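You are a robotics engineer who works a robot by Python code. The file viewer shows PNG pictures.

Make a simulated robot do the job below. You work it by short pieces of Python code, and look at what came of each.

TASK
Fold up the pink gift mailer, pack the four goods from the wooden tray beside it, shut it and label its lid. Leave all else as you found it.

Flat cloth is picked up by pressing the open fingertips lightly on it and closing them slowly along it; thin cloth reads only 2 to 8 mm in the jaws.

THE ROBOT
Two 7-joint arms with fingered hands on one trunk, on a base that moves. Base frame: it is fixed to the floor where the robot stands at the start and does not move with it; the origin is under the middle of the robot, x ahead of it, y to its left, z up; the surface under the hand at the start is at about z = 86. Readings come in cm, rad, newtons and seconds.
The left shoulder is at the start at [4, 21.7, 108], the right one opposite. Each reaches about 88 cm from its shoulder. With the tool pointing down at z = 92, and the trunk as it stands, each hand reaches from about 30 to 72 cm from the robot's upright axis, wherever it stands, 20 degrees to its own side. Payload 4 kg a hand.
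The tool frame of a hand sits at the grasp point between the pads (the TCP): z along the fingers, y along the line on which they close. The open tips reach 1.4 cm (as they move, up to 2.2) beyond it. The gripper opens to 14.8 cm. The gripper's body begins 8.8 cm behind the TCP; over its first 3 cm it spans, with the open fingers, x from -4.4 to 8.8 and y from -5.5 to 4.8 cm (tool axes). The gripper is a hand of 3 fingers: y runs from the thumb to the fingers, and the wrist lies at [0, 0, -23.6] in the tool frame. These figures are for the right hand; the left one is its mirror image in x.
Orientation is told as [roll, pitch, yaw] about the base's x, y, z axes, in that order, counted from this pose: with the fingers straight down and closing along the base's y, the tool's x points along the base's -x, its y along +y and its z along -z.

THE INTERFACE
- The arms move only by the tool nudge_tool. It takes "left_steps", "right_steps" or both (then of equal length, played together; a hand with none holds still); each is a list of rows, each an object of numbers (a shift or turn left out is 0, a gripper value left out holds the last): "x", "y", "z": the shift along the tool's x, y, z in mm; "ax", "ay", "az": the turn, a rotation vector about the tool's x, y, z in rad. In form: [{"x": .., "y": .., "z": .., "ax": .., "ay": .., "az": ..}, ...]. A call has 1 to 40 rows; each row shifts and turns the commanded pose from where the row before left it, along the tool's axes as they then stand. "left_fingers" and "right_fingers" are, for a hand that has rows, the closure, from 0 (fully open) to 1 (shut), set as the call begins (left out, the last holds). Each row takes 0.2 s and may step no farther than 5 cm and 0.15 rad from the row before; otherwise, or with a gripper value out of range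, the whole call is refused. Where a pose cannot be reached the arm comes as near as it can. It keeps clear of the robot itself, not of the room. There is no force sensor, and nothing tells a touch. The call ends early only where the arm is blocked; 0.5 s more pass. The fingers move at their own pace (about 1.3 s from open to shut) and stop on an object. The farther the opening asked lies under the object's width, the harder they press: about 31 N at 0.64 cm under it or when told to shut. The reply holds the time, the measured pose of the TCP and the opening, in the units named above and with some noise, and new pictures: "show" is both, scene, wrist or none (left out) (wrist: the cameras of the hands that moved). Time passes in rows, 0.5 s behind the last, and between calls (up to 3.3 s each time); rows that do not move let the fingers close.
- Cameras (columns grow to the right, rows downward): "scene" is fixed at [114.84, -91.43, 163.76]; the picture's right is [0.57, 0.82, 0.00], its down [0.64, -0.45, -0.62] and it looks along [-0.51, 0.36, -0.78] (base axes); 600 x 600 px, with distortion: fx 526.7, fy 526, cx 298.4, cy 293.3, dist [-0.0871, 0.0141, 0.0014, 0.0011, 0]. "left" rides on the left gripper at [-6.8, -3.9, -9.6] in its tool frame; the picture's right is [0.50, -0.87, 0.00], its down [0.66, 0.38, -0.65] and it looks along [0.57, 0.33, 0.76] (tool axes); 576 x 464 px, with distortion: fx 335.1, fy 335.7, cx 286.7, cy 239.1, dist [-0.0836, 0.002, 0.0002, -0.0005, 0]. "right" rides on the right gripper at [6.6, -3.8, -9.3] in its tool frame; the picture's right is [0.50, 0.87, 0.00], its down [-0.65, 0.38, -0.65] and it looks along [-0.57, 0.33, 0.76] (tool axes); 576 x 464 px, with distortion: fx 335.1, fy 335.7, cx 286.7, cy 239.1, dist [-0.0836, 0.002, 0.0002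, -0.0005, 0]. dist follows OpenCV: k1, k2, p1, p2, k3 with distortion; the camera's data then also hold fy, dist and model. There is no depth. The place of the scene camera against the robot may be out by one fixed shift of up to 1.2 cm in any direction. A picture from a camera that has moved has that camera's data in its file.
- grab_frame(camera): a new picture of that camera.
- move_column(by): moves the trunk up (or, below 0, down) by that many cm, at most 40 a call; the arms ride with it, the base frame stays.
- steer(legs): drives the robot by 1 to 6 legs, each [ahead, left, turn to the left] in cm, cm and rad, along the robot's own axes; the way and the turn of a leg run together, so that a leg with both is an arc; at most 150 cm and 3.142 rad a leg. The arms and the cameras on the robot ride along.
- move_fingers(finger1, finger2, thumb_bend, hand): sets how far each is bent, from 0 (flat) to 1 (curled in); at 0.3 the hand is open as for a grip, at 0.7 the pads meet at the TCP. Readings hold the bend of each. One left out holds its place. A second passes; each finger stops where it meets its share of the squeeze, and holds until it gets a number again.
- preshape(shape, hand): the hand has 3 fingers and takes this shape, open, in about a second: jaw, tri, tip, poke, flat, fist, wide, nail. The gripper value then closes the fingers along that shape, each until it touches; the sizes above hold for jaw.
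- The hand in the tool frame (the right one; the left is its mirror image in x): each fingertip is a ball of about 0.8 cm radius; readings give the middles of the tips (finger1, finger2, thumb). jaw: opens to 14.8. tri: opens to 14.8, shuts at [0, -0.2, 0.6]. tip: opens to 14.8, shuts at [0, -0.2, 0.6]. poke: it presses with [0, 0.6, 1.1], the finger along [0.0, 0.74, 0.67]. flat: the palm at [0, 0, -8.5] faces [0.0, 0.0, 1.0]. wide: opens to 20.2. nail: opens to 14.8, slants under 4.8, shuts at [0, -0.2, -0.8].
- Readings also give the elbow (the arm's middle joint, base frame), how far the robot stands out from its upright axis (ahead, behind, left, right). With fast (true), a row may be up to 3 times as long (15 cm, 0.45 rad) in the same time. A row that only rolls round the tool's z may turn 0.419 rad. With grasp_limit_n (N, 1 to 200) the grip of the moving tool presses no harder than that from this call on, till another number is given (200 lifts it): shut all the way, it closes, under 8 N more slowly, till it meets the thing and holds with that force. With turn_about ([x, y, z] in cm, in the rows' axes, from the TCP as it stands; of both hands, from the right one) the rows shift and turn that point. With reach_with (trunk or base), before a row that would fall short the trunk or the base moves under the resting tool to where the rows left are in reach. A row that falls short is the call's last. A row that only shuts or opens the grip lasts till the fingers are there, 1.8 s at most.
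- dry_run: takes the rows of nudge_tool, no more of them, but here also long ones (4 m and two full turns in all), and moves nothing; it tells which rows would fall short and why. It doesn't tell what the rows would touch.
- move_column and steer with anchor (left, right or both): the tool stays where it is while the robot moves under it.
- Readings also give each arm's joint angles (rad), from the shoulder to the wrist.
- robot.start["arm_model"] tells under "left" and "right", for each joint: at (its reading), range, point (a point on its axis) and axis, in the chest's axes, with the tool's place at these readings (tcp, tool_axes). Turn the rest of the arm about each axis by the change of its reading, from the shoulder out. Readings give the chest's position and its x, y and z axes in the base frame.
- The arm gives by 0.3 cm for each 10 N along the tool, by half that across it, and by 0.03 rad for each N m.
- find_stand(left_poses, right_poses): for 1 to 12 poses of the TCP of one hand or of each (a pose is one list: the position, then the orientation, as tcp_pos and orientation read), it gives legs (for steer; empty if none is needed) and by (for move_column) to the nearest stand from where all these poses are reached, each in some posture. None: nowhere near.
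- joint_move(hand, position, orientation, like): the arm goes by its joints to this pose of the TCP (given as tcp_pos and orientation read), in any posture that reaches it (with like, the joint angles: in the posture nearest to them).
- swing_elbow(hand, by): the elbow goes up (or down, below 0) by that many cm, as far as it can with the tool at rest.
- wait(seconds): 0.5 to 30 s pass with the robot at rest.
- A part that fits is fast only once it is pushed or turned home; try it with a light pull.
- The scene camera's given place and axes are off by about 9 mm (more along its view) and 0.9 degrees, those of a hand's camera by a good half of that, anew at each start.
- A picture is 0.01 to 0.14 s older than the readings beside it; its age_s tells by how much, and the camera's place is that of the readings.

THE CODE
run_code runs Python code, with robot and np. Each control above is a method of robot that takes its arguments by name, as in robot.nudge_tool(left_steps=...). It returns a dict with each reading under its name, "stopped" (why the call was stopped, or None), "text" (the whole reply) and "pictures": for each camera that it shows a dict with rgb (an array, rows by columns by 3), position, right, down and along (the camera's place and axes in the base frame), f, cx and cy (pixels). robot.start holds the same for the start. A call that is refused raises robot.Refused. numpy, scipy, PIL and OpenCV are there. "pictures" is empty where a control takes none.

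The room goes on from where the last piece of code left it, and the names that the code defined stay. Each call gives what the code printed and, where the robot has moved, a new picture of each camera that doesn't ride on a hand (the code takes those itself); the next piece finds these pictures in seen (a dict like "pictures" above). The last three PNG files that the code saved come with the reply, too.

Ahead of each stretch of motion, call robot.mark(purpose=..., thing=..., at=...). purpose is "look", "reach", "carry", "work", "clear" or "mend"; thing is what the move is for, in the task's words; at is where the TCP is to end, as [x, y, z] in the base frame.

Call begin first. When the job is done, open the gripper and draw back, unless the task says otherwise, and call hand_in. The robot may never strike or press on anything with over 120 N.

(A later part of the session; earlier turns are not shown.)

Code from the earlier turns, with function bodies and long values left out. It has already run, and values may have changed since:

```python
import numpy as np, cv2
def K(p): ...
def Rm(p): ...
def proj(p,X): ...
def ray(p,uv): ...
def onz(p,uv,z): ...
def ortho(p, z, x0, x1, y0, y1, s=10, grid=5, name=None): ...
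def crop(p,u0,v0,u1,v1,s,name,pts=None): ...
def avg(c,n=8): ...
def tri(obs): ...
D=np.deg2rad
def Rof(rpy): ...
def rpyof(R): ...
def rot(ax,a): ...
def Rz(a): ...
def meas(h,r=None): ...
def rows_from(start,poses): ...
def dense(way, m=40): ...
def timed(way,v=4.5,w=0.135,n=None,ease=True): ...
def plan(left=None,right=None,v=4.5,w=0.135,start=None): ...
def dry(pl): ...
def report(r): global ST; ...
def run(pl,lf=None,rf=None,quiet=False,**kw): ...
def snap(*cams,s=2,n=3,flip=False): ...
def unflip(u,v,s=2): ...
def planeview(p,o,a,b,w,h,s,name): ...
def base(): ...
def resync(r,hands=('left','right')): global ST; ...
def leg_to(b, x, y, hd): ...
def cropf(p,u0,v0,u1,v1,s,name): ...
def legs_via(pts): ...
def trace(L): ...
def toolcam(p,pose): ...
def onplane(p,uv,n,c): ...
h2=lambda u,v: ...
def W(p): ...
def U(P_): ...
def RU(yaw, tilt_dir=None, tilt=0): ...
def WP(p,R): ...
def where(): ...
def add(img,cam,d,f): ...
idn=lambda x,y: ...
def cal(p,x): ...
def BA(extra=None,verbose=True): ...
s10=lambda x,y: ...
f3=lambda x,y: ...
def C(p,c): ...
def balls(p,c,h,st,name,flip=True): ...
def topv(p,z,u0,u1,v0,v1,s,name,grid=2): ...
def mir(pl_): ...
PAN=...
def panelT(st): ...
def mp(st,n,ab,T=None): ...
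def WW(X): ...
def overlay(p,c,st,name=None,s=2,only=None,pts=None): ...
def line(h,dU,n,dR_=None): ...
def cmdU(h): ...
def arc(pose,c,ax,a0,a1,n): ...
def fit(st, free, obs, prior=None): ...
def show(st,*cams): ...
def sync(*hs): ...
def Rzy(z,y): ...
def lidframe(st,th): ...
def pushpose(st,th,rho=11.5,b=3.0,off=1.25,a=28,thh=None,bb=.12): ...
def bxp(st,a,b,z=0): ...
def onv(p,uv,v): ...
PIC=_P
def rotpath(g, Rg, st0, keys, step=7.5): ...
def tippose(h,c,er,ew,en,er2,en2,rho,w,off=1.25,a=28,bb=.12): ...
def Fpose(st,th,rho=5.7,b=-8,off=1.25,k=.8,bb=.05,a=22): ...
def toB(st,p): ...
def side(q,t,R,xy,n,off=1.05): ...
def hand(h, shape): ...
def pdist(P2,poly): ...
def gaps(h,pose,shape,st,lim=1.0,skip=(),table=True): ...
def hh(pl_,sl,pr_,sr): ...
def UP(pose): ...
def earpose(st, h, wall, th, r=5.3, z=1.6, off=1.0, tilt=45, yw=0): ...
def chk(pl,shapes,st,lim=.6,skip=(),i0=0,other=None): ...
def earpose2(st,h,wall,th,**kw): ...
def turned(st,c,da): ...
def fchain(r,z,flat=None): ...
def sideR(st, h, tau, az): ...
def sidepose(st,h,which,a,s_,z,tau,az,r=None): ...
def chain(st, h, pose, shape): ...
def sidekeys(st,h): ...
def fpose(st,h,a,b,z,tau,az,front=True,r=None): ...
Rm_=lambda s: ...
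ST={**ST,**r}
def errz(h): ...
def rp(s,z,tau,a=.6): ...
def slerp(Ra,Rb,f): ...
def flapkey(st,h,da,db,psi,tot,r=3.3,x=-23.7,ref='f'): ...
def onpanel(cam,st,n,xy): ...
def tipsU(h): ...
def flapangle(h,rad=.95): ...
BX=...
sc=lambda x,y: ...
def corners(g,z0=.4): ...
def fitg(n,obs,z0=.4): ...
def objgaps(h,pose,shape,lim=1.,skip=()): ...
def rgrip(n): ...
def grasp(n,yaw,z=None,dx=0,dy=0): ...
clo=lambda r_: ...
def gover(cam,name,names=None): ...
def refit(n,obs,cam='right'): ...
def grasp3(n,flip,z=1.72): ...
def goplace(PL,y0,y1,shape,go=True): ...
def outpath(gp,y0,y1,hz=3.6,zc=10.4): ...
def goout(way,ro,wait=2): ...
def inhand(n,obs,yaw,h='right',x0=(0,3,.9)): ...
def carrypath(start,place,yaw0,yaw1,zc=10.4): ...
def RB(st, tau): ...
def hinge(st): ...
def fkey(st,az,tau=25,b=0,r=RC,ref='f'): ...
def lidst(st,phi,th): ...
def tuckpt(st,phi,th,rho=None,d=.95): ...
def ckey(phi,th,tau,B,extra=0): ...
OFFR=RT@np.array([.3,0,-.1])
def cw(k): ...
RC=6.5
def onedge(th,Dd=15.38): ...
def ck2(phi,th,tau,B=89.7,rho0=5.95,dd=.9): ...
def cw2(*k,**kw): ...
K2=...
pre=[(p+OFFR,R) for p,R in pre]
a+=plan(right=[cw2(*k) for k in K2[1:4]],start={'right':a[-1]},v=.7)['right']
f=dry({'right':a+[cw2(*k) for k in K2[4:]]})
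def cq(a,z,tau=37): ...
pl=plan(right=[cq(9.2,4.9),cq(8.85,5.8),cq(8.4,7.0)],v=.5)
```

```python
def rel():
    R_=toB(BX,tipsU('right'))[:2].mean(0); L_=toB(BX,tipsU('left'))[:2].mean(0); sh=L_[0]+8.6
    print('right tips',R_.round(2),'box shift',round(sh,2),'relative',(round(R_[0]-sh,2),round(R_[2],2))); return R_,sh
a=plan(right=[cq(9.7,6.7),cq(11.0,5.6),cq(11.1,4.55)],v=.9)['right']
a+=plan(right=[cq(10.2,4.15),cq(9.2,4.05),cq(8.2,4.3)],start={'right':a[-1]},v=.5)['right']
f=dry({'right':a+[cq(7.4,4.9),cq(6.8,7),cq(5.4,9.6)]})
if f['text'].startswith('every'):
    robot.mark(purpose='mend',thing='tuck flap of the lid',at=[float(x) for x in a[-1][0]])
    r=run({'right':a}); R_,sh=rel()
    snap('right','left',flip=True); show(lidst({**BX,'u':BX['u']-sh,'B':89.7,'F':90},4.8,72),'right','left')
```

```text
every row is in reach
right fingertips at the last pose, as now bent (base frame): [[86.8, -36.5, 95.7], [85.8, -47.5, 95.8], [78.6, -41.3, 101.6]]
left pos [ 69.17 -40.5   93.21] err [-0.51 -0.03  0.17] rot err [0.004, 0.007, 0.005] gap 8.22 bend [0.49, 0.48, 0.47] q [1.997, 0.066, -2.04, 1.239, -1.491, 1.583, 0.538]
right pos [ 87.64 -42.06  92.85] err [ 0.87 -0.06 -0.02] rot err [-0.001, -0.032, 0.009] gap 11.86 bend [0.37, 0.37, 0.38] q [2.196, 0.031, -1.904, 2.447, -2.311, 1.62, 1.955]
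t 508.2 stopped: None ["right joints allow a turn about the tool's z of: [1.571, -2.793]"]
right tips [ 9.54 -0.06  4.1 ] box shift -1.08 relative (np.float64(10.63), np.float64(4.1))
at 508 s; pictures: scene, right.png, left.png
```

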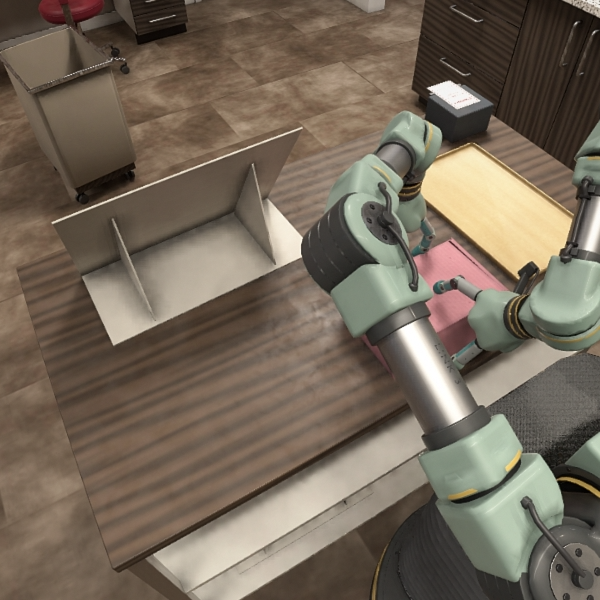

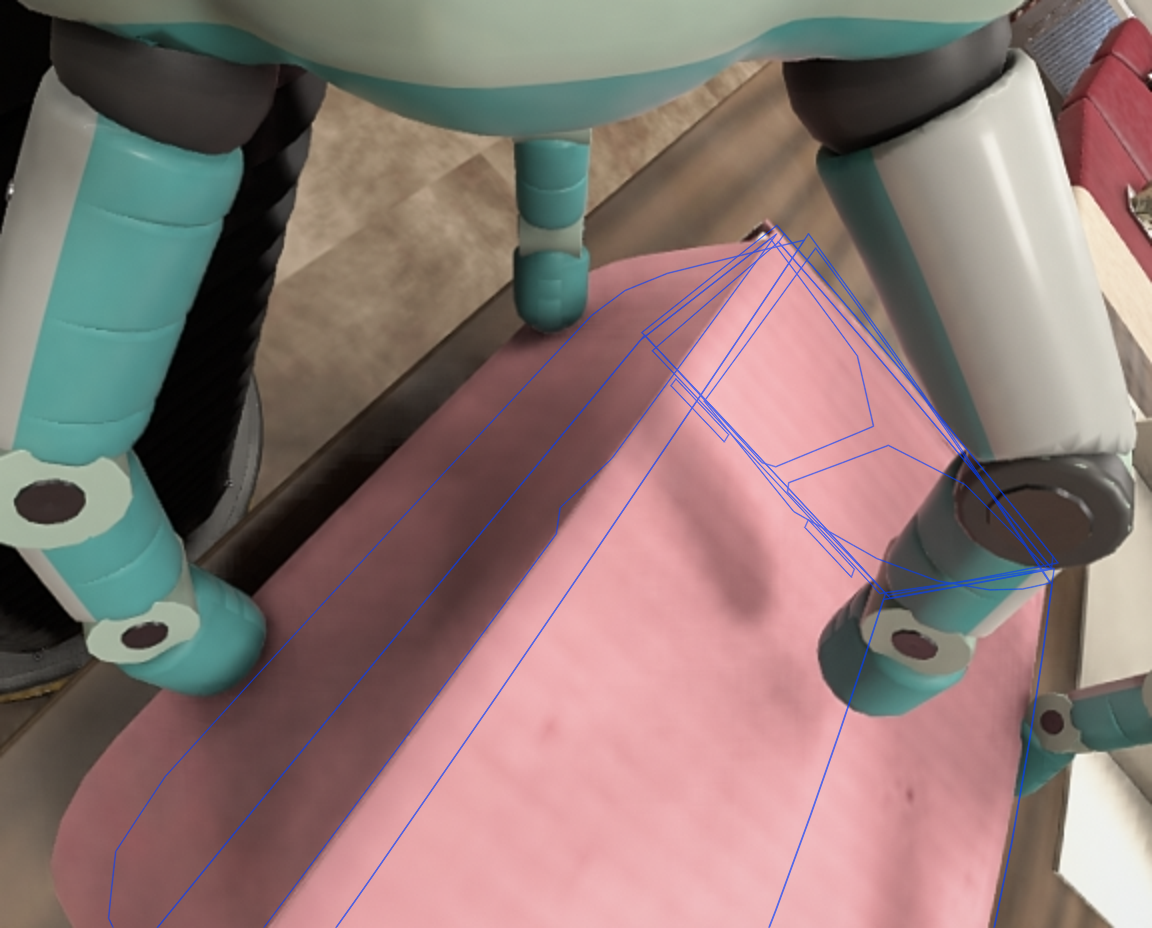

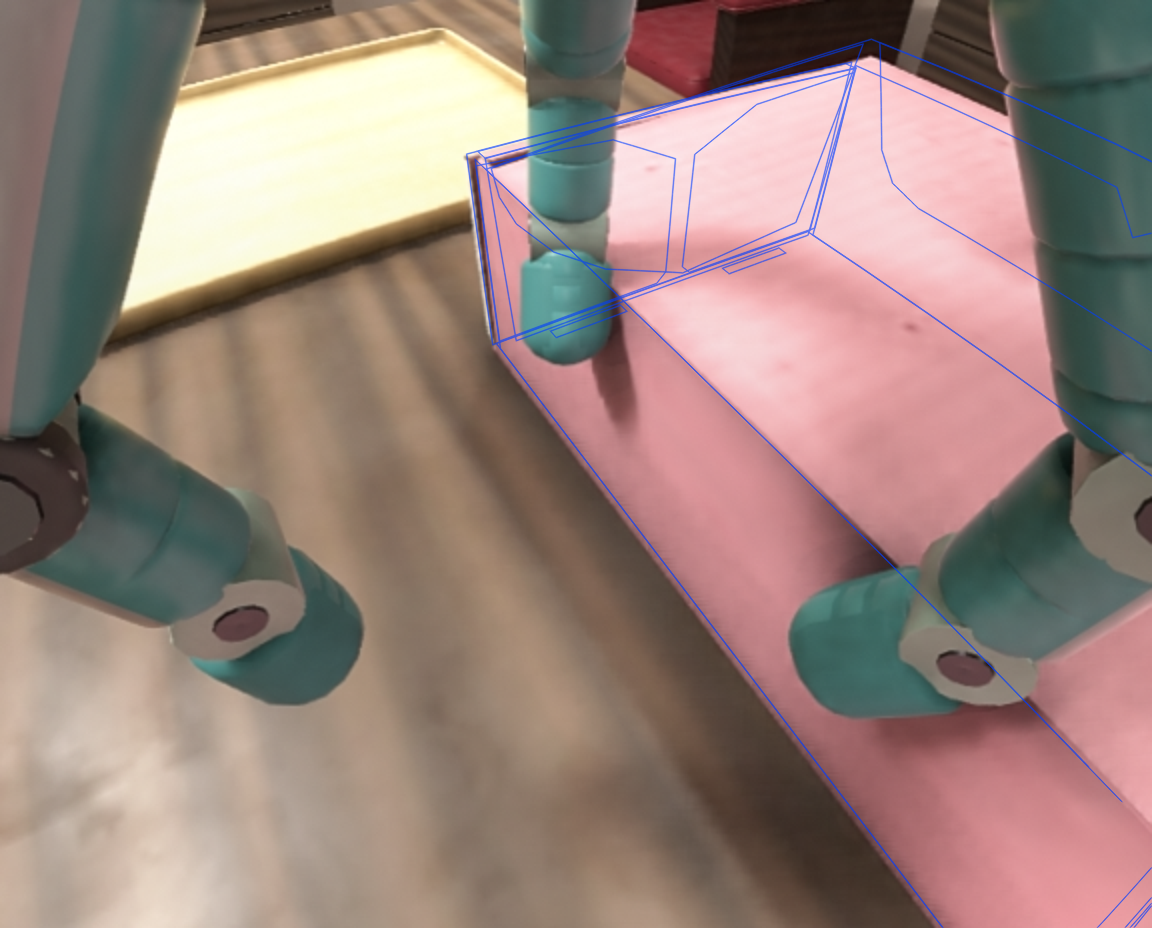

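```python
snap('scene','left','right',flip=True)
rel()
print(toB(BX,tipsU('right')).round(2)); print(toB(BX,tipsU('left')).round(2))
for k,v in PAN.items(): print(k,v)
```

```text
right tips [ 9.54 -0.06  4.1 ] box shift -1.08 relative (np.float64(10.63), np.float64(4.1))
[[ 9.48  5.72  4.02]
 [ 9.6  -5.84  4.18]
 [ 1.21 -0.05  9.93]]
[[ -9.57  -4.33   6.43]
 [ -9.8    4.27   6.53]
 [-16.71  -0.14   6.55]]
base (None, None, None, [(7.65, 11.85), (7.65, -11.85), (-7.65, -11.85), (-7.65, 11.85)])
F ('base', (7.65, 0), (0, -1), [(7.65, 11.5), (14.85, 11.5), (14.85, 1.1), (13.8, 0), (14.85, -1.1), (14.85, -11.5), (7.65, -11.5)])
B ('base', (-7.65, 0), (0, 1), [(-7.65, 11.5), (-14.8, 11.5), (-14.8, -11.5), (-7.65, -11.5)])
lid ('B', (-14.8, 0), (0, 1), [(-14.8, 10.75), (-29.75, 10.75), (-29.75, -10.75), (-14.8, -10.75)])
tuck ('lid', (-29.75, 0), (0, 1), [(-29.75, 10.35), (-34.4, 10.3), (-35.8, 9.7), (-36.35, 8.3), (-36.35, -8.3), (-35.8, -9.7), (-34.4, -10.3), (-29.75, -10.35)])
eFP ('F', (0, 11.5), (1, 0), [(8.0, 11.5), (8.0, 18.35), (8.4, 18.75), (13.0, 18.75), (14.25, 16.2), (14.6, 11.5)])
eBP ('B', (0, 11.5), (1, 0), [(-8.0, 11.5), (-8.0, 18.35), (-8.4, 18.75), (-13.0, 18.75), (-14.25, 16.2), (-14.6, 11.5)])
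oP ('base', (0, 11.85), (1, 0), [(7.8, 11.85), (7.8, 19.05), (-7.8, 19.05), (-7.8, 11.85)])
sP ('oP', (0, 19.05), (1, 0), [(7.45, 19.05), (7.45, 19.6), (-7.45, 19.6), (-7.45, 19.05)])
iP ('sP', (0, 19.6), (1, 0), [(7.45, 19.6), (7.08, 26.53), (-7.08, 26.53), (-7.45, 19.6)])
fP ('lid', (0, 10.7), (1, 0), [(-14.95, 10.7), (-15.0, 11.6), (-15.35, 12.6), (-16.4, 14.0), (-18.2, 15.4), (-21.4, 16.9), (-26.9, 16.85), (-29.3, 10.75)])
eFM ('F', (0, -11.5), (-1, 0), [(8.0, -11.5), (8.0, -18.35), (8.4, -18.75), (13.0, -18.75), (14.25, -16.2), (14.6, -11.5)])
eBM ('B', (0, -11.5), (-1, 0), [(-8.0, -11.5), (-8.0, -18.35), (-8.4, -18.75), (-13.0, -18.75), (-14.25, -16.2), (-14.6, -11.5)])
oM ('base', (0, -11.85), (-1, 0), [(7.8, -11.85), (7.8, -19.05), (-7.8, -19.05), (-7.8, -11.85)])
sM ('oM', (0, -19.05), (-1, 0), [(7.45, -19.05), (7.45, -19.6), (-7.45, -19.6), (-7.45, -19.05)])
iM ('sM', (0, -19.6), (-1, 0), [(7.45, -19.6), (7.08, -26.53), (-7.08, -26.53), (-7.45, -19.6)])
fM ('lid', (0, -10.7), (-1, 0), [(-14.95, -10.7), (-15.0, -11.6), (-15.35, -12.6), (-16.4, -14.0), (-18.2, -15.4), (-21.4, -16.9), (-26.9, -16.85), (-29.3, -10.75)])
at 508 s; pictures: scene.png, left.png, right.png
```

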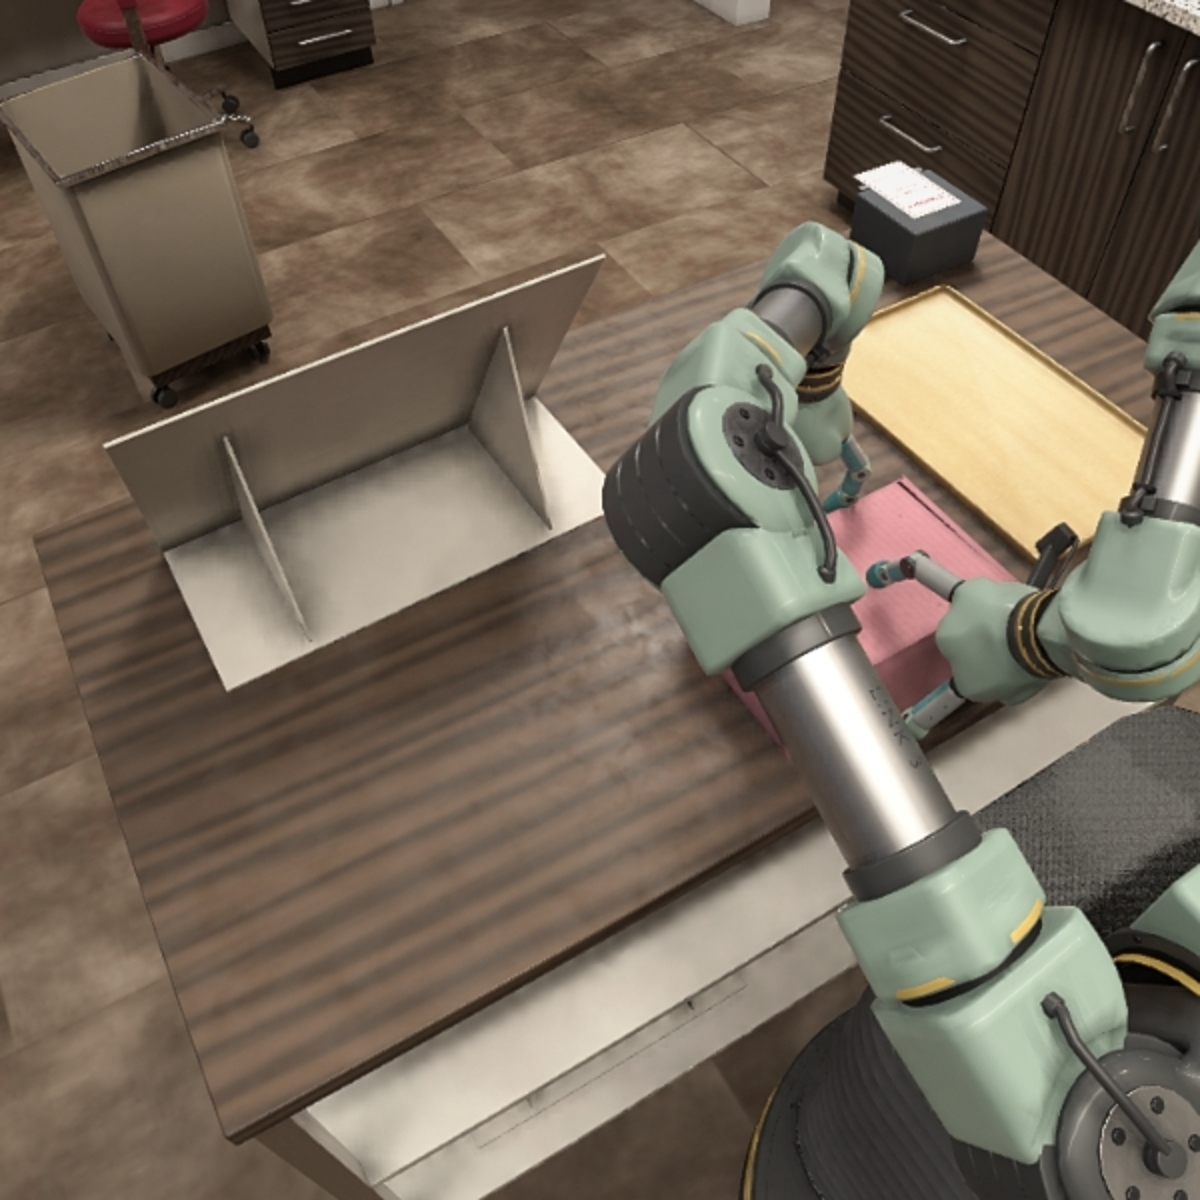

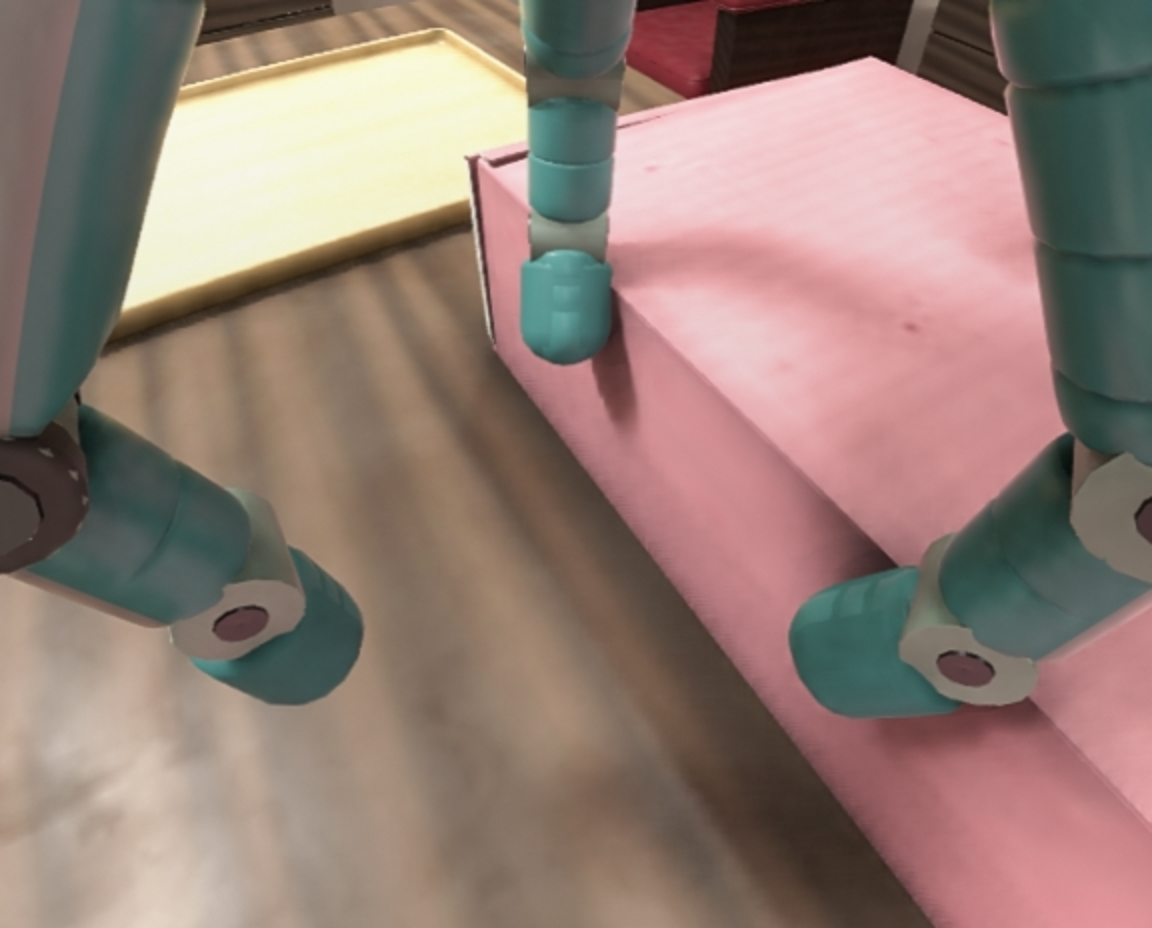

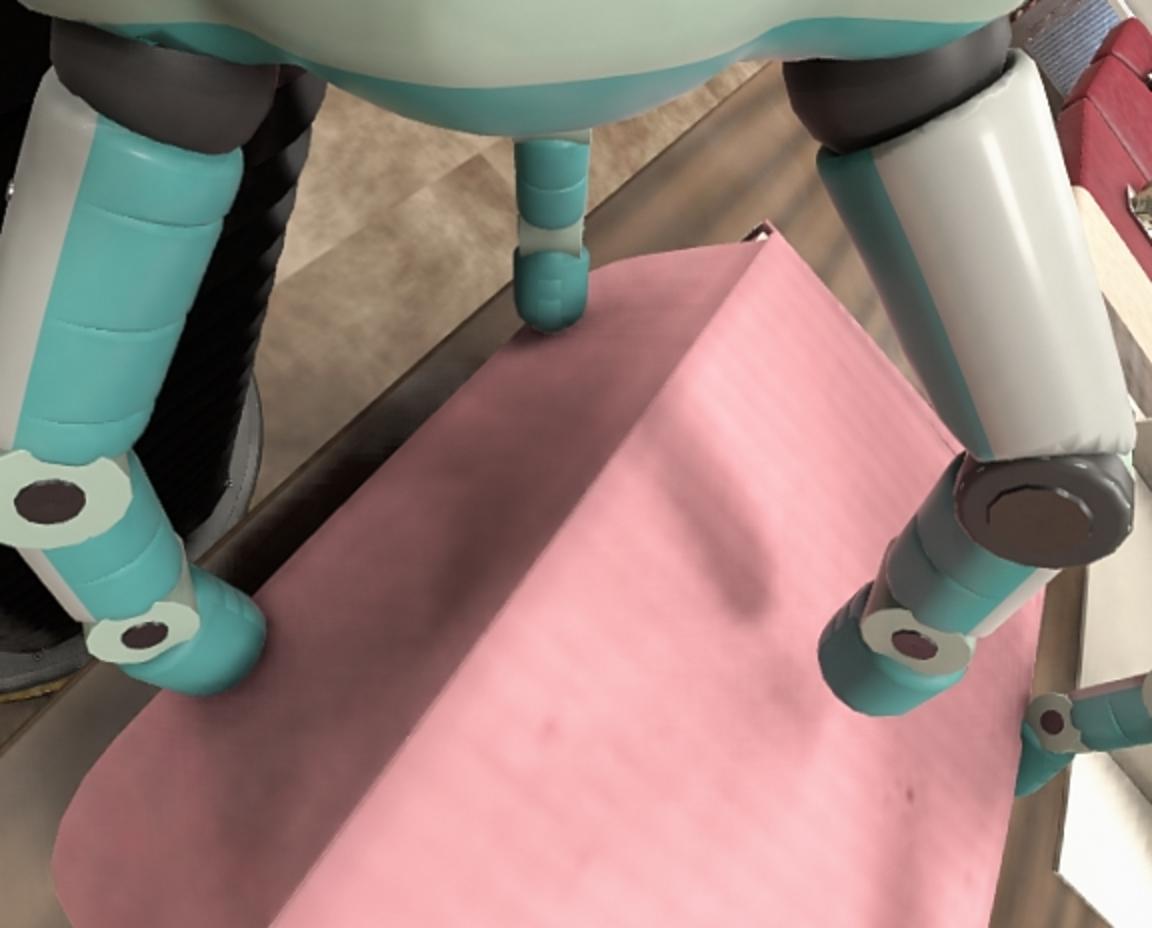

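```python
for r in (5,6.5,7.5,8.2): print(r,np.round(fchain(r,.6),2).tolist())
print(ST['right_fingertips'],ST['right_bend'],ST['left_fingertips'],ST['left_bend'])
print(ST['text'])
```

```text
5 [[3.75, -8.9], [6.7, -5.01], [5.62, -1.31], [5.0, 0.6]]
6.5 [[3.75, -8.9], [6.68, -5.12], [6.71, -1.52], [6.5, 0.6]]
7.5 [[3.75, -8.9], [6.66, -5.2], [7.44, -1.65], [7.5, 0.6]]
8.2 [[3.75, -8.9], [6.65, -5.25], [7.95, -1.75], [8.2, 0.6]]
[[5.68, 3.76, 0.65], [-5.88, 3.67, 0.5], [-0.01, -6.46, 0.61]] [0.37, 0.37, 0.38] [[-4.27, 2.11, 0.61], [4.33, 1.93, 0.54], [-0.04, -5.01, 0.56]] [0.49, 0.48, 0.47]
clock: 508.2
left_tcp_pos: [69.17, -40.5, 93.21]
left_orientation: [-0.007, 0.003, -1.654]
left_finger_gap: 8.22
left_shape: jaw
left_bend: [0.49, 0.48, 0.47]
left_fingertips: [[-4.27, 2.11, 0.61], [4.33, 1.93, 0.54], [-0.04, -5.01, 0.56]]
left_joint angles: [1.997, 0.066, -2.04, 1.239, -1.491, 1.583, 0.538]
left_elbow: [84.75, -63.45, 121.75]
right_tcp_pos: [87.64, -42.06, 92.85]
right_orientation: [-0.614, 0.002, -1.651]
right_finger_gap: 11.86
right_shape: jaw
right_bend: [0.37, 0.37, 0.38]
right_fingertips: [[5.68, 3.76, 0.65], [-5.88, 3.67, 0.5], [-0.01, -6.46, 0.61]]
right_joint angles: [2.196, 0.031, -1.904, 2.447, -2.311, 1.62, 1.955]
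right_elbow: [92.05, -22.84, 128.59]
right joints allow a turn about the tool's z of: [1.571, -2.793]
trunk travel left (down, up): [-25.0, 25.6]
robot x, y, heading: [124.6, -45.4, 3.057]
stands out: [63.4, 27.6, 29.1, 28.1]
chest position: [124.08, -45.58, 107.99]
chest axes: [[-0.9963, 0.0859, -0.0035], [-0.0859, -0.9963, -0.0001], [-0.0035, 0.0002, 1.0]]
at 508 s; pictures: none, as the robot has not moved
```

```python
def co(a,z,tau,b=0,st=None): return WP(*fkey(st or BX,(a,z),tau,b=b,r=8.2))
pl=plan(right=[co(11.3,3.7,36),co(13.4,3.6,35)],v=1.2)
dry(pl); print(len(pl['right']))
robot.mark(purpose='mend',thing='tuck flap of the pink gift mailer',at=pl['right'][-1][0].round(1).tolist())
r=run(pl,rf=0.0)
rel(); print(toB(BX,tipsU('right')).round(2)); print(toB(BX,tipsU('left')).round(2))
snap('scene','left','right',flip=True)
```

```text
every row is in reach
right fingertips at the last pose, as now bent (base frame): [[94.6, -37.0, 89.9], [93.6, -48.5, 90.0], [85.7, -41.9, 95.8]]
5
left pos [ 69.81 -40.38  92.85] err [ 0.13  0.09 -0.19] rot err [0.002, -0.001, 0.002] gap 8.49 bend [0.47, 0.47, 0.47] q [1.998, 0.068, -2.039, 1.26, -1.487, 1.58, 0.553]
right pos [ 91.29 -42.6   92.47] err [ 0.12 -0.21 -0.11] rot err [-0.0, -0.003, 0.003] gap 14.68 bend [0.3, 0.29, 0.3] q [2.192, -0.04, -1.834, 2.52, -2.299, 1.695, 2.061]
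t 510.0 stopped: None ["right joints allow a turn about the tool's z of: [0.0, 0.0]"]
right tips [13.41 -0.19  3.71] box shift 0.19 relative (np.float64(13.21), np.float64(3.71))
[[13.39  7.09  3.72]
 [13.43 -7.47  3.69]
 [ 3.5  -0.28 10.51]]
[[ -8.52  -4.18   6.05]
 [ -8.29   4.43   6.14]
 [-16.08   0.05   6.15]]
at 510 s; pictures: scene, scene.png, left.png, right.png
```

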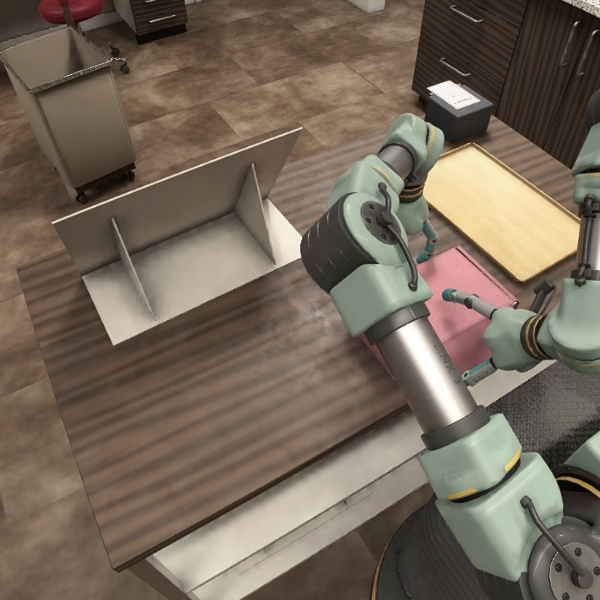

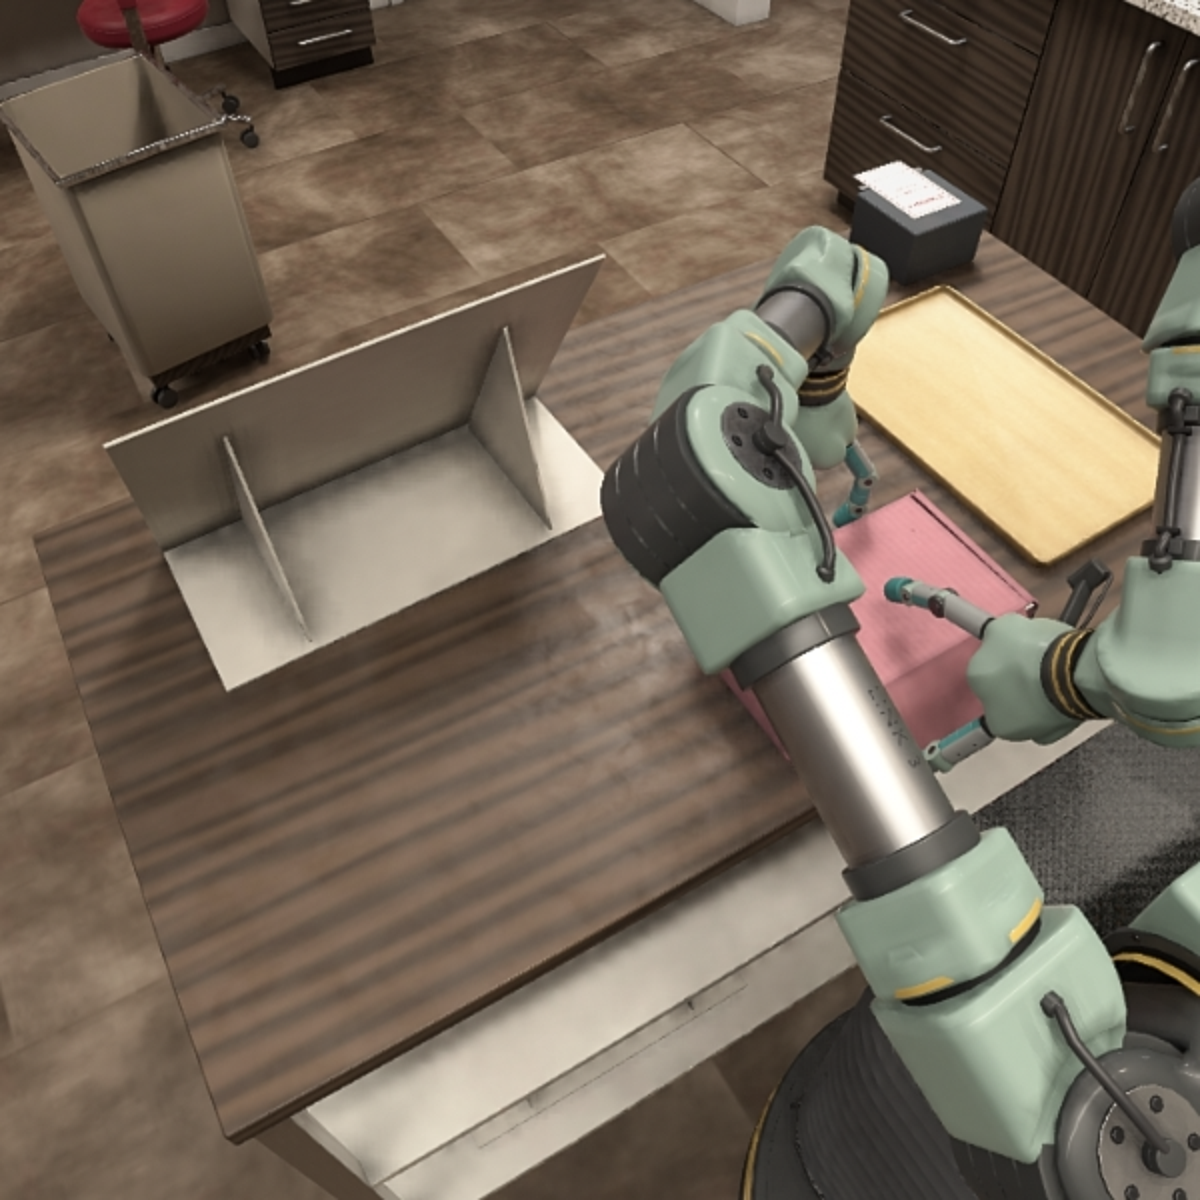

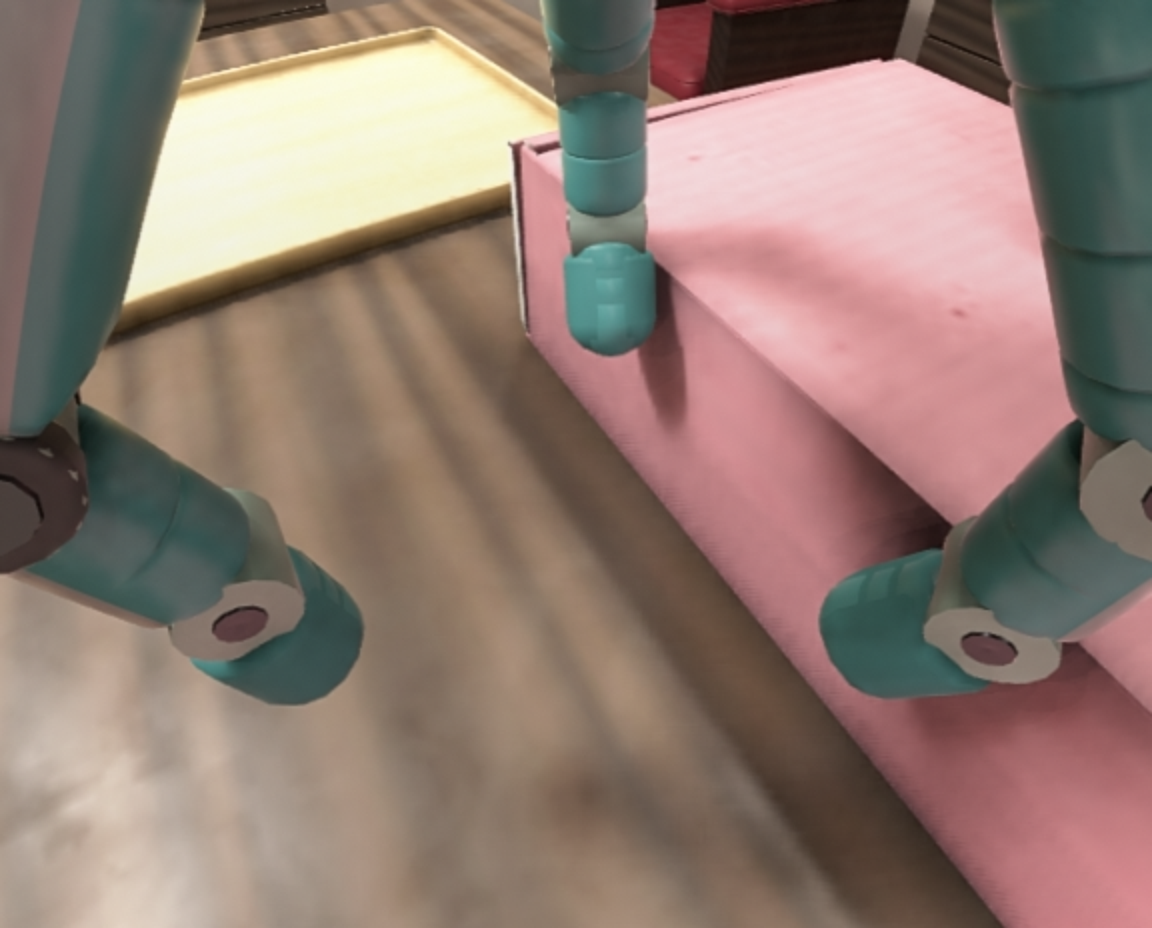

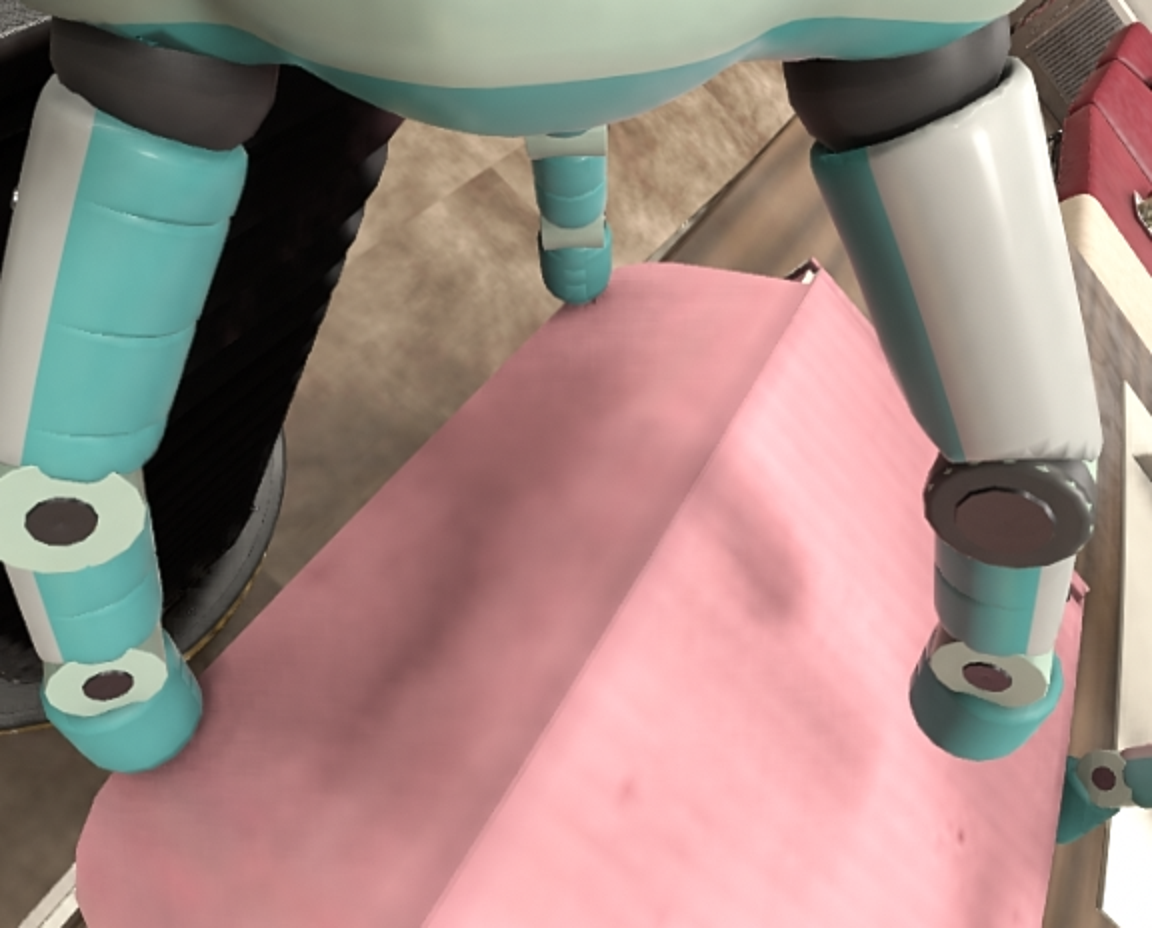

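```python
from scipy.optimize import least_squares
def linefit(st,free,pts,lines,prior=None):
    # pts: (cam,panel,(a,b),(x,y)); lines: (cam,panel,(a,b),(a,b),[(x,y)..])
    cams={c:C(PIC[c],c) for c in {o[0] for o in list(pts)+list(lines)}}
    def res(x):
        s={**st,**dict(zip(free,x))}; T=panelT(s); r=[]
        for c,n,ab,xy in pts:
            uv=np.array(h2(*xy) if c=='scene' else unflip(*xy)); X=WW(mp(s,n,ab,T)); d=np.linalg.norm(X[0]-cams[c]['position'])
            r+=list((proj(cams[c],X)[0]-uv)/np.hypot(.8,.12*cams[c]['f']/d))
        for c,n,A,B,xys in lines:
            X=WW(np.linspace(mp(s,n,A,T),mp(s,n,B,T),41)); P_=proj(cams[c],X)
            for xy in xys:
                uv=np.array(h2(*xy) if c=='scene' else unflip(*xy)); i=min(np.linalg.norm(P_-uv,axis=1).argmin(),39); t=P_[i+1]-P_[i]; t/=np.linalg.norm(t)
                d=np.linalg.norm(X[i]-cams[c]['position']); r.append((t[0]*(uv-P_[i])[1]-t[1]*(uv-P_[i])[0])/np.hypot(.8,.12*cams[c]['f']/d))
        r+=[(x[i]-st.get(k,0))/((prior or {}).get(k,60)) for i,k in enumerate(free)]
        return np.array(r)
    s=least_squares(res,[st.get(k,0.) for k in free],loss='soft_l1',diff_step=1e-4)
    out={**st,**{k:float(v) for k,v in zip(free,s.x)}}; sd=np.sqrt(np.diag(np.linalg.inv(s.jac.T@s.jac)))
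    print({k:(round(out[k],2),round(float(e),2)) for k,e in zip(free,sd)}); print('res',s.fun.round(1)); return out
def tstate(st):
    T=panelT(st); e=toB(BX,mp(st,'tuck',(-36.35,0),T))[0]; c=toB(BX,mp(st,'tuck',(-29.75,0),T))[0]; h=toB(BX,mp(st,'lid',(-14.8,0),T))[0]; f=toB(BX,mp(st,'F',(14.85,2),T))[0]
    print('phi',round(180-st['lid']-st['B'],1),'theta',round(st['tuck'],1),'hinge',h[[0,2]].round(2),'crease',c[[0,2]].round(2),'edge',e[[0,2]].round(2),'F top',f[[0,2]].round(2))
s0=lidst({**BX,'B':90,'F':88},1.5,40)
pts=[('right','lid',(-29.75,-10.75),(818,274)),('left','lid',(-29.75,10.75),(897,59)),('left','lid',(-14.8,10.75),(538,154)),('scene','lid',(-29.75,10.75),(1029,602)),('left','oP',(-7.8,19.05),(512,144)),('left','oP',(-7.8,11.85),(526,335)),('scene','oP',(-7.8,19.05),(916,491))]
lines=[('right','tuck',(-36.35,-8.3),(-36.35,8.3),[(550,318),(400,468),(215,659)]),('right','tuck',(-29.75,-10.35),(-29.75,10.35),[(760,368),(620,597),(430,915)]),('left','lid',(-14.8,10.75),(-14.8,-10.75),[(700,305),(850,438),(1130,690)]),('left','base',(-7.65,11.85),(-7.65,-11.85),[(600,425),(800,670),(990,915)])]
s1=linefit(s0,['u','v','yaw','B','lid','tuck'],pts,lines,{'B':3})
tstate(s1); show(s1,'right','left')
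```

```text
{'u': (-7.78, 0.09), 'v': (-19.37, 0.14), 'yaw': (180.1, 0.4), 'B': (92.66, 1.02), 'lid': (86.5, 1.22), 'tuck': (43.73, 1.63)}
res [-0.3 -1.6 -1.6 -0.6 -0.2  1.1 -2.6  1.4  1.3  1.6  1.1  0.7 -2.2 -1.8 -0.1  0.1  0.   1.6  1.8  1.   2.9  3.1  2.8  0.5  0.5  1.9 -0.   0.  -0.
  0.9 -0.   0.1]
phi 0.8 theta 43.7 hinge [-6.69  7.24] crease [8.26 7.46] edge [13.1   2.97] F top [8.53 7.3 ]
at 510 s; pictures: right.png, left.png
```

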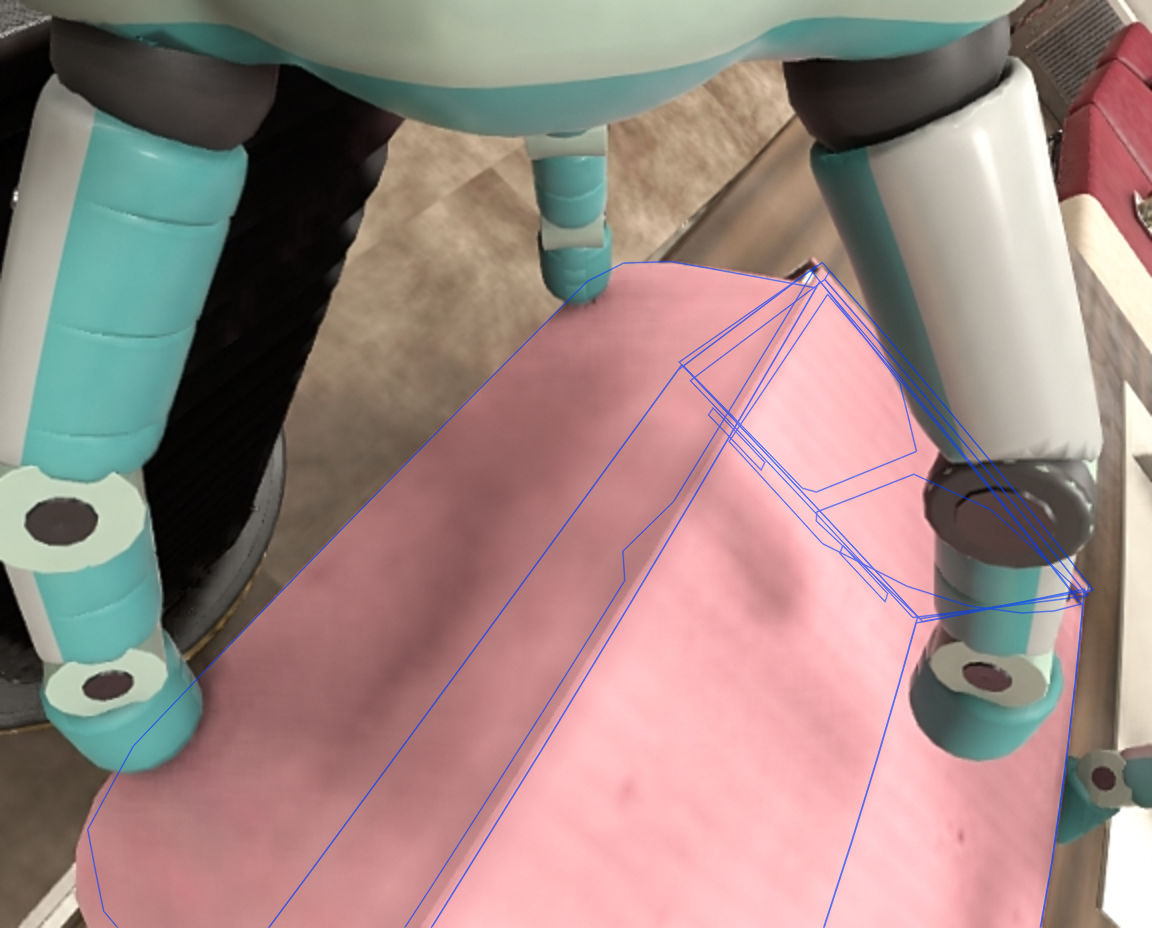

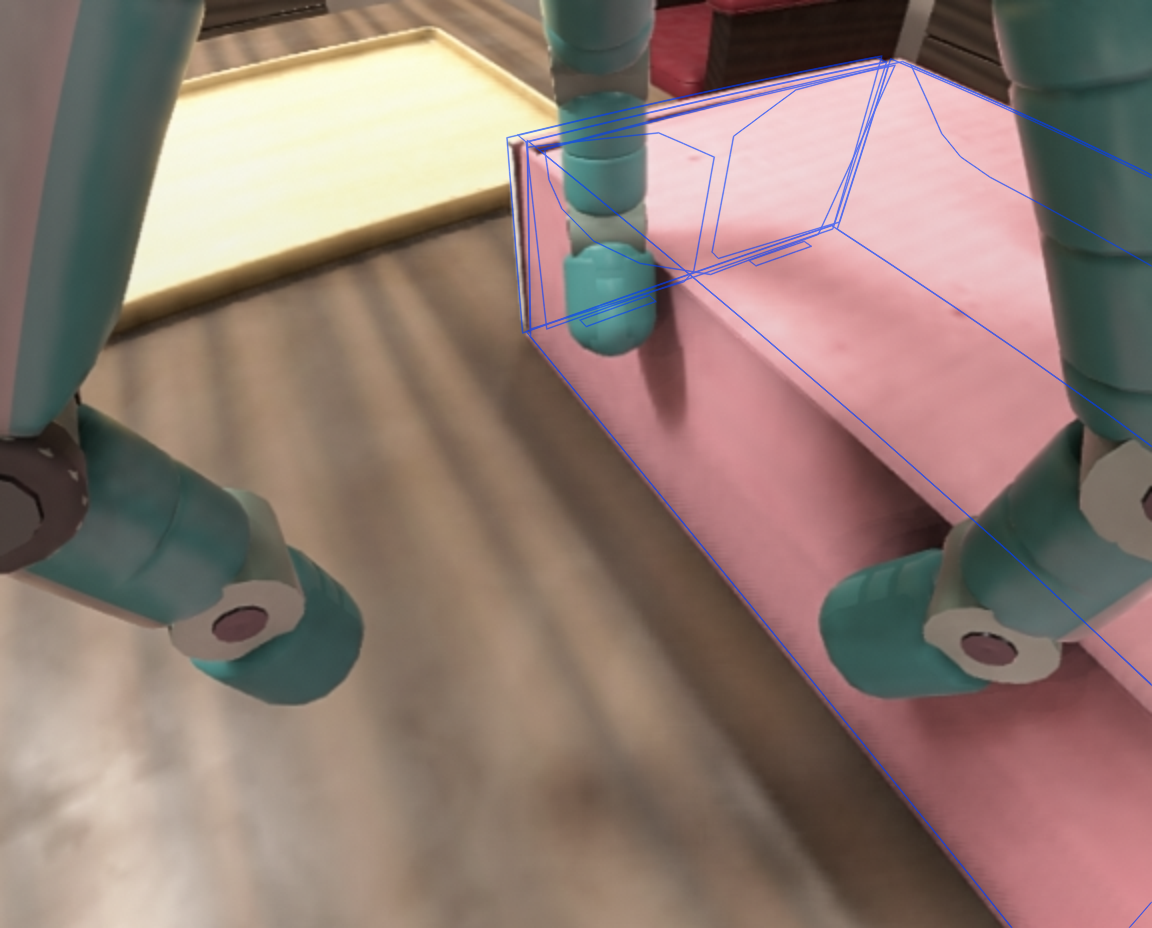

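```python
from scipy.optimize import brentq
B2={**BX,'u':-7.72,'v':-19.42,'yaw':180.1,'B':90.5,'F':87}
def ekey(st,phi,th,s=.6,cl=.5,tau=None):
    e=tuckpt(st,phi,th,rho=6.6,d=0); H=hinge(st)
    def ball(t): n=D(t-3); return e+.97*np.array([np.cos(n),-np.sin(n)])-s*np.array([np.sin(n),np.cos(n)])
    def gap(t):
        T_=ball(t)+12.3*np.array([-np.cos(D(t)),np.sin(D(t))])-H; return -T_[0]*np.sin(D(phi))+T_[1]*np.cos(D(phi))-1.05-cl
    if tau is None: tau=brentq(gap,-20,60)
    return ball(tau),tau,e
keys=[(1,41),(5,50),(10,60),(17,72),(24,83),(30,93),(35,104)]
Lp=cmdU('left')
for ph,th in keys:
    b_,t_,e=ekey(B2,ph,th); pose=fkey(B2,b_,t_,r=8.2)
    print(ph,th,'edge',e.round(2),'ball',b_.round(2),'tau',round(t_,1),hh(Lp,(5,5,5),pose,(8.2,)*3),gaps('right',pose,(8.2,)*3,lidst(B2,ph,th),lim=.6))
print(toB(B2,tipsU('right')).round(2))
```

```text
1 41 edge [12.42  3.27] ball [12.95  2.26] tau 33.1 (10.5, 'f1mid', 'thtip') {('lid', 'thtip'): 0.45, ('tuck', 'f1dist'): -0.06, ('tuck', 'f1tip'): 0.04, ('tuck', 'f2dist'): -0.06, ('tuck', 'f2tip'): 0.04}
5 50 edge [11.97  3.89] ball [12.5   2.88] tau 33.5 (10.03, 'f1mid', 'thtip') {('lid', 'thtip'): 0.45, ('tuck', 'f1dist'): -0.06, ('tuck', 'f1tip'): 0.04, ('tuck', 'f2dist'): -0.06, ('tuck', 'f2tip'): 0.04}
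10 60 edge [11.38  4.79] ball [11.92  3.79] tau 32.7 (9.33, 'f1mid', 'thtip') {('lid', 'thtip'): 0.45, ('tuck', 'f1dist'): -0.06, ('tuck', 'f1tip'): 0.04, ('tuck', 'f2dist'): -0.06, ('tuck', 'f2tip'): 0.04}
17 72 edge [10.49  6.21] ball [11.09  5.24] tau 29.6 (8.24, 'f1mid', 'thtip') {('lid', 'thtip'): 0.44, ('tuck', 'f1dist'): -0.06, ('tuck', 'f1tip'): 0.04, ('tuck', 'f2dist'): -0.06, ('tuck', 'f2tip'): 0.04}
24 83 edge [9.47 7.67] ball [10.15  6.76] tau 24.5 (6.81, 'body', 'thtip') {('lid', 'thtip'): 0.45, ('tuck', 'f1dist'): -0.06, ('tuck', 'f1tip'): 0.04, ('tuck', 'f2dist'): -0.06, ('tuck', 'f2tip'): 0.04}
30 93 edge [8.36 8.84] ball [9.13 8.  ] tau 18.8 (5.31, 'body', 'thdist') {('F', 'f1tip'): 0.2, ('F', 'f2tip'): 0.2, ('lid', 'thtip'): 0.44, ('tuck', 'f1dist'): -0.06, ('tuck', 'f1tip'): 0.04, ('tuck', 'f2dist'): -0.06, ('tuck', 'f2tip'): 0.04}
35 104 edge [7.02 9.66] ball [7.88 8.91] tau 12.5 (3.86, 'body', 'thdist') {('F', 'f1tip'): 0.52, ('F', 'f2tip'): 0.52, ('lid', 'thtip'): 0.45, ('tuck', 'f1dist'): -0.06, ('tuck', 'f1tip'): 0.04, ('tuck', 'f2dist'): -0.06, ('tuck', 'f2tip'): 0.04}
[[12.81  7.28  3.72]
 [12.87 -7.28  3.69]
 [ 2.93 -0.1  10.51]]
at 510 s; pictures: none, as the robot has not moved
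```

```python
def ew(ph,th,**k):
    b_,t_,e=ekey(B2,ph,th,**k); return co(b_[0],b_[1],t_,st=B2)
pl=plan(right=[co(13.55,3.15,34.5,st=B2),co(13.5,2.45,34,st=B2),ew(1,42),ew(5,50),ew(10,60),ew(13.5,66)],v=.5,w=.03)
dry(pl); print(len(pl['right']))
robot.mark(purpose='work',thing='tuck flap of the pink gift mailer',at=pl['right'][-1][0].round(1).tolist())
r=run(pl)
print(toB(B2,tipsU('right')).round(2)); print(toB(B2,tipsU('left')).round(2))
snap('scene','left','right',flip=True); show(lidst(B2,13.5,66),'right')
```

```text
right hand would fall short: row 2 (row 2: joint 4 at its end (1 is at the shoulder); short by 0.6 cm and 0.0 rad; another posture of the arm reaches the last pose; with reach_with the robot looks for a place from which the rows are in reach)
right fingertips at the last pose, as now bent (base frame): [[93.5, -35.5, 90.8], [92.3, -50.0, 90.8], [82.5, -41.8, 97.0]]
12
left pos [ 69.78 -40.4   92.86] err [ 0.1   0.07 -0.18] rot err [0.002, -0.001, 0.003] gap 8.42 bend [0.47, 0.47, 0.47] q [1.998, 0.07, -2.039, 1.26, -1.487, 1.58, 0.553]
right pos [ 91.54 -42.67  92.47] err [ 1.85 -0.23 -0.83] rot err [0.007, 0.06, 0.003] gap 14.76 bend [0.3, 0.3, 0.3] q [2.192, -0.045, -1.827, 2.522, -2.292, 1.698, 2.065]
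t 511.1 stopped: None ['right hand out of reach, approached as far as the arm can: row 2 (row 2: joint 4 at its end (1 is at the shoulder); short by 0.6 cm and 0.0 rad)', "right joints allow a turn about the tool's z of: [1.571, -2.967]"]
[[13.23  7.01  3.44]
 [13.25 -7.16  3.51]
 [ 3.18 -0.15 10.5 ]]
[[ -9.1   -4.03   6.13]
 [ -9.23   4.6    6.08]
 [-16.68   0.17   6.16]]
at 511 s; pictures: scene, scene.png, left.png, right.png
```

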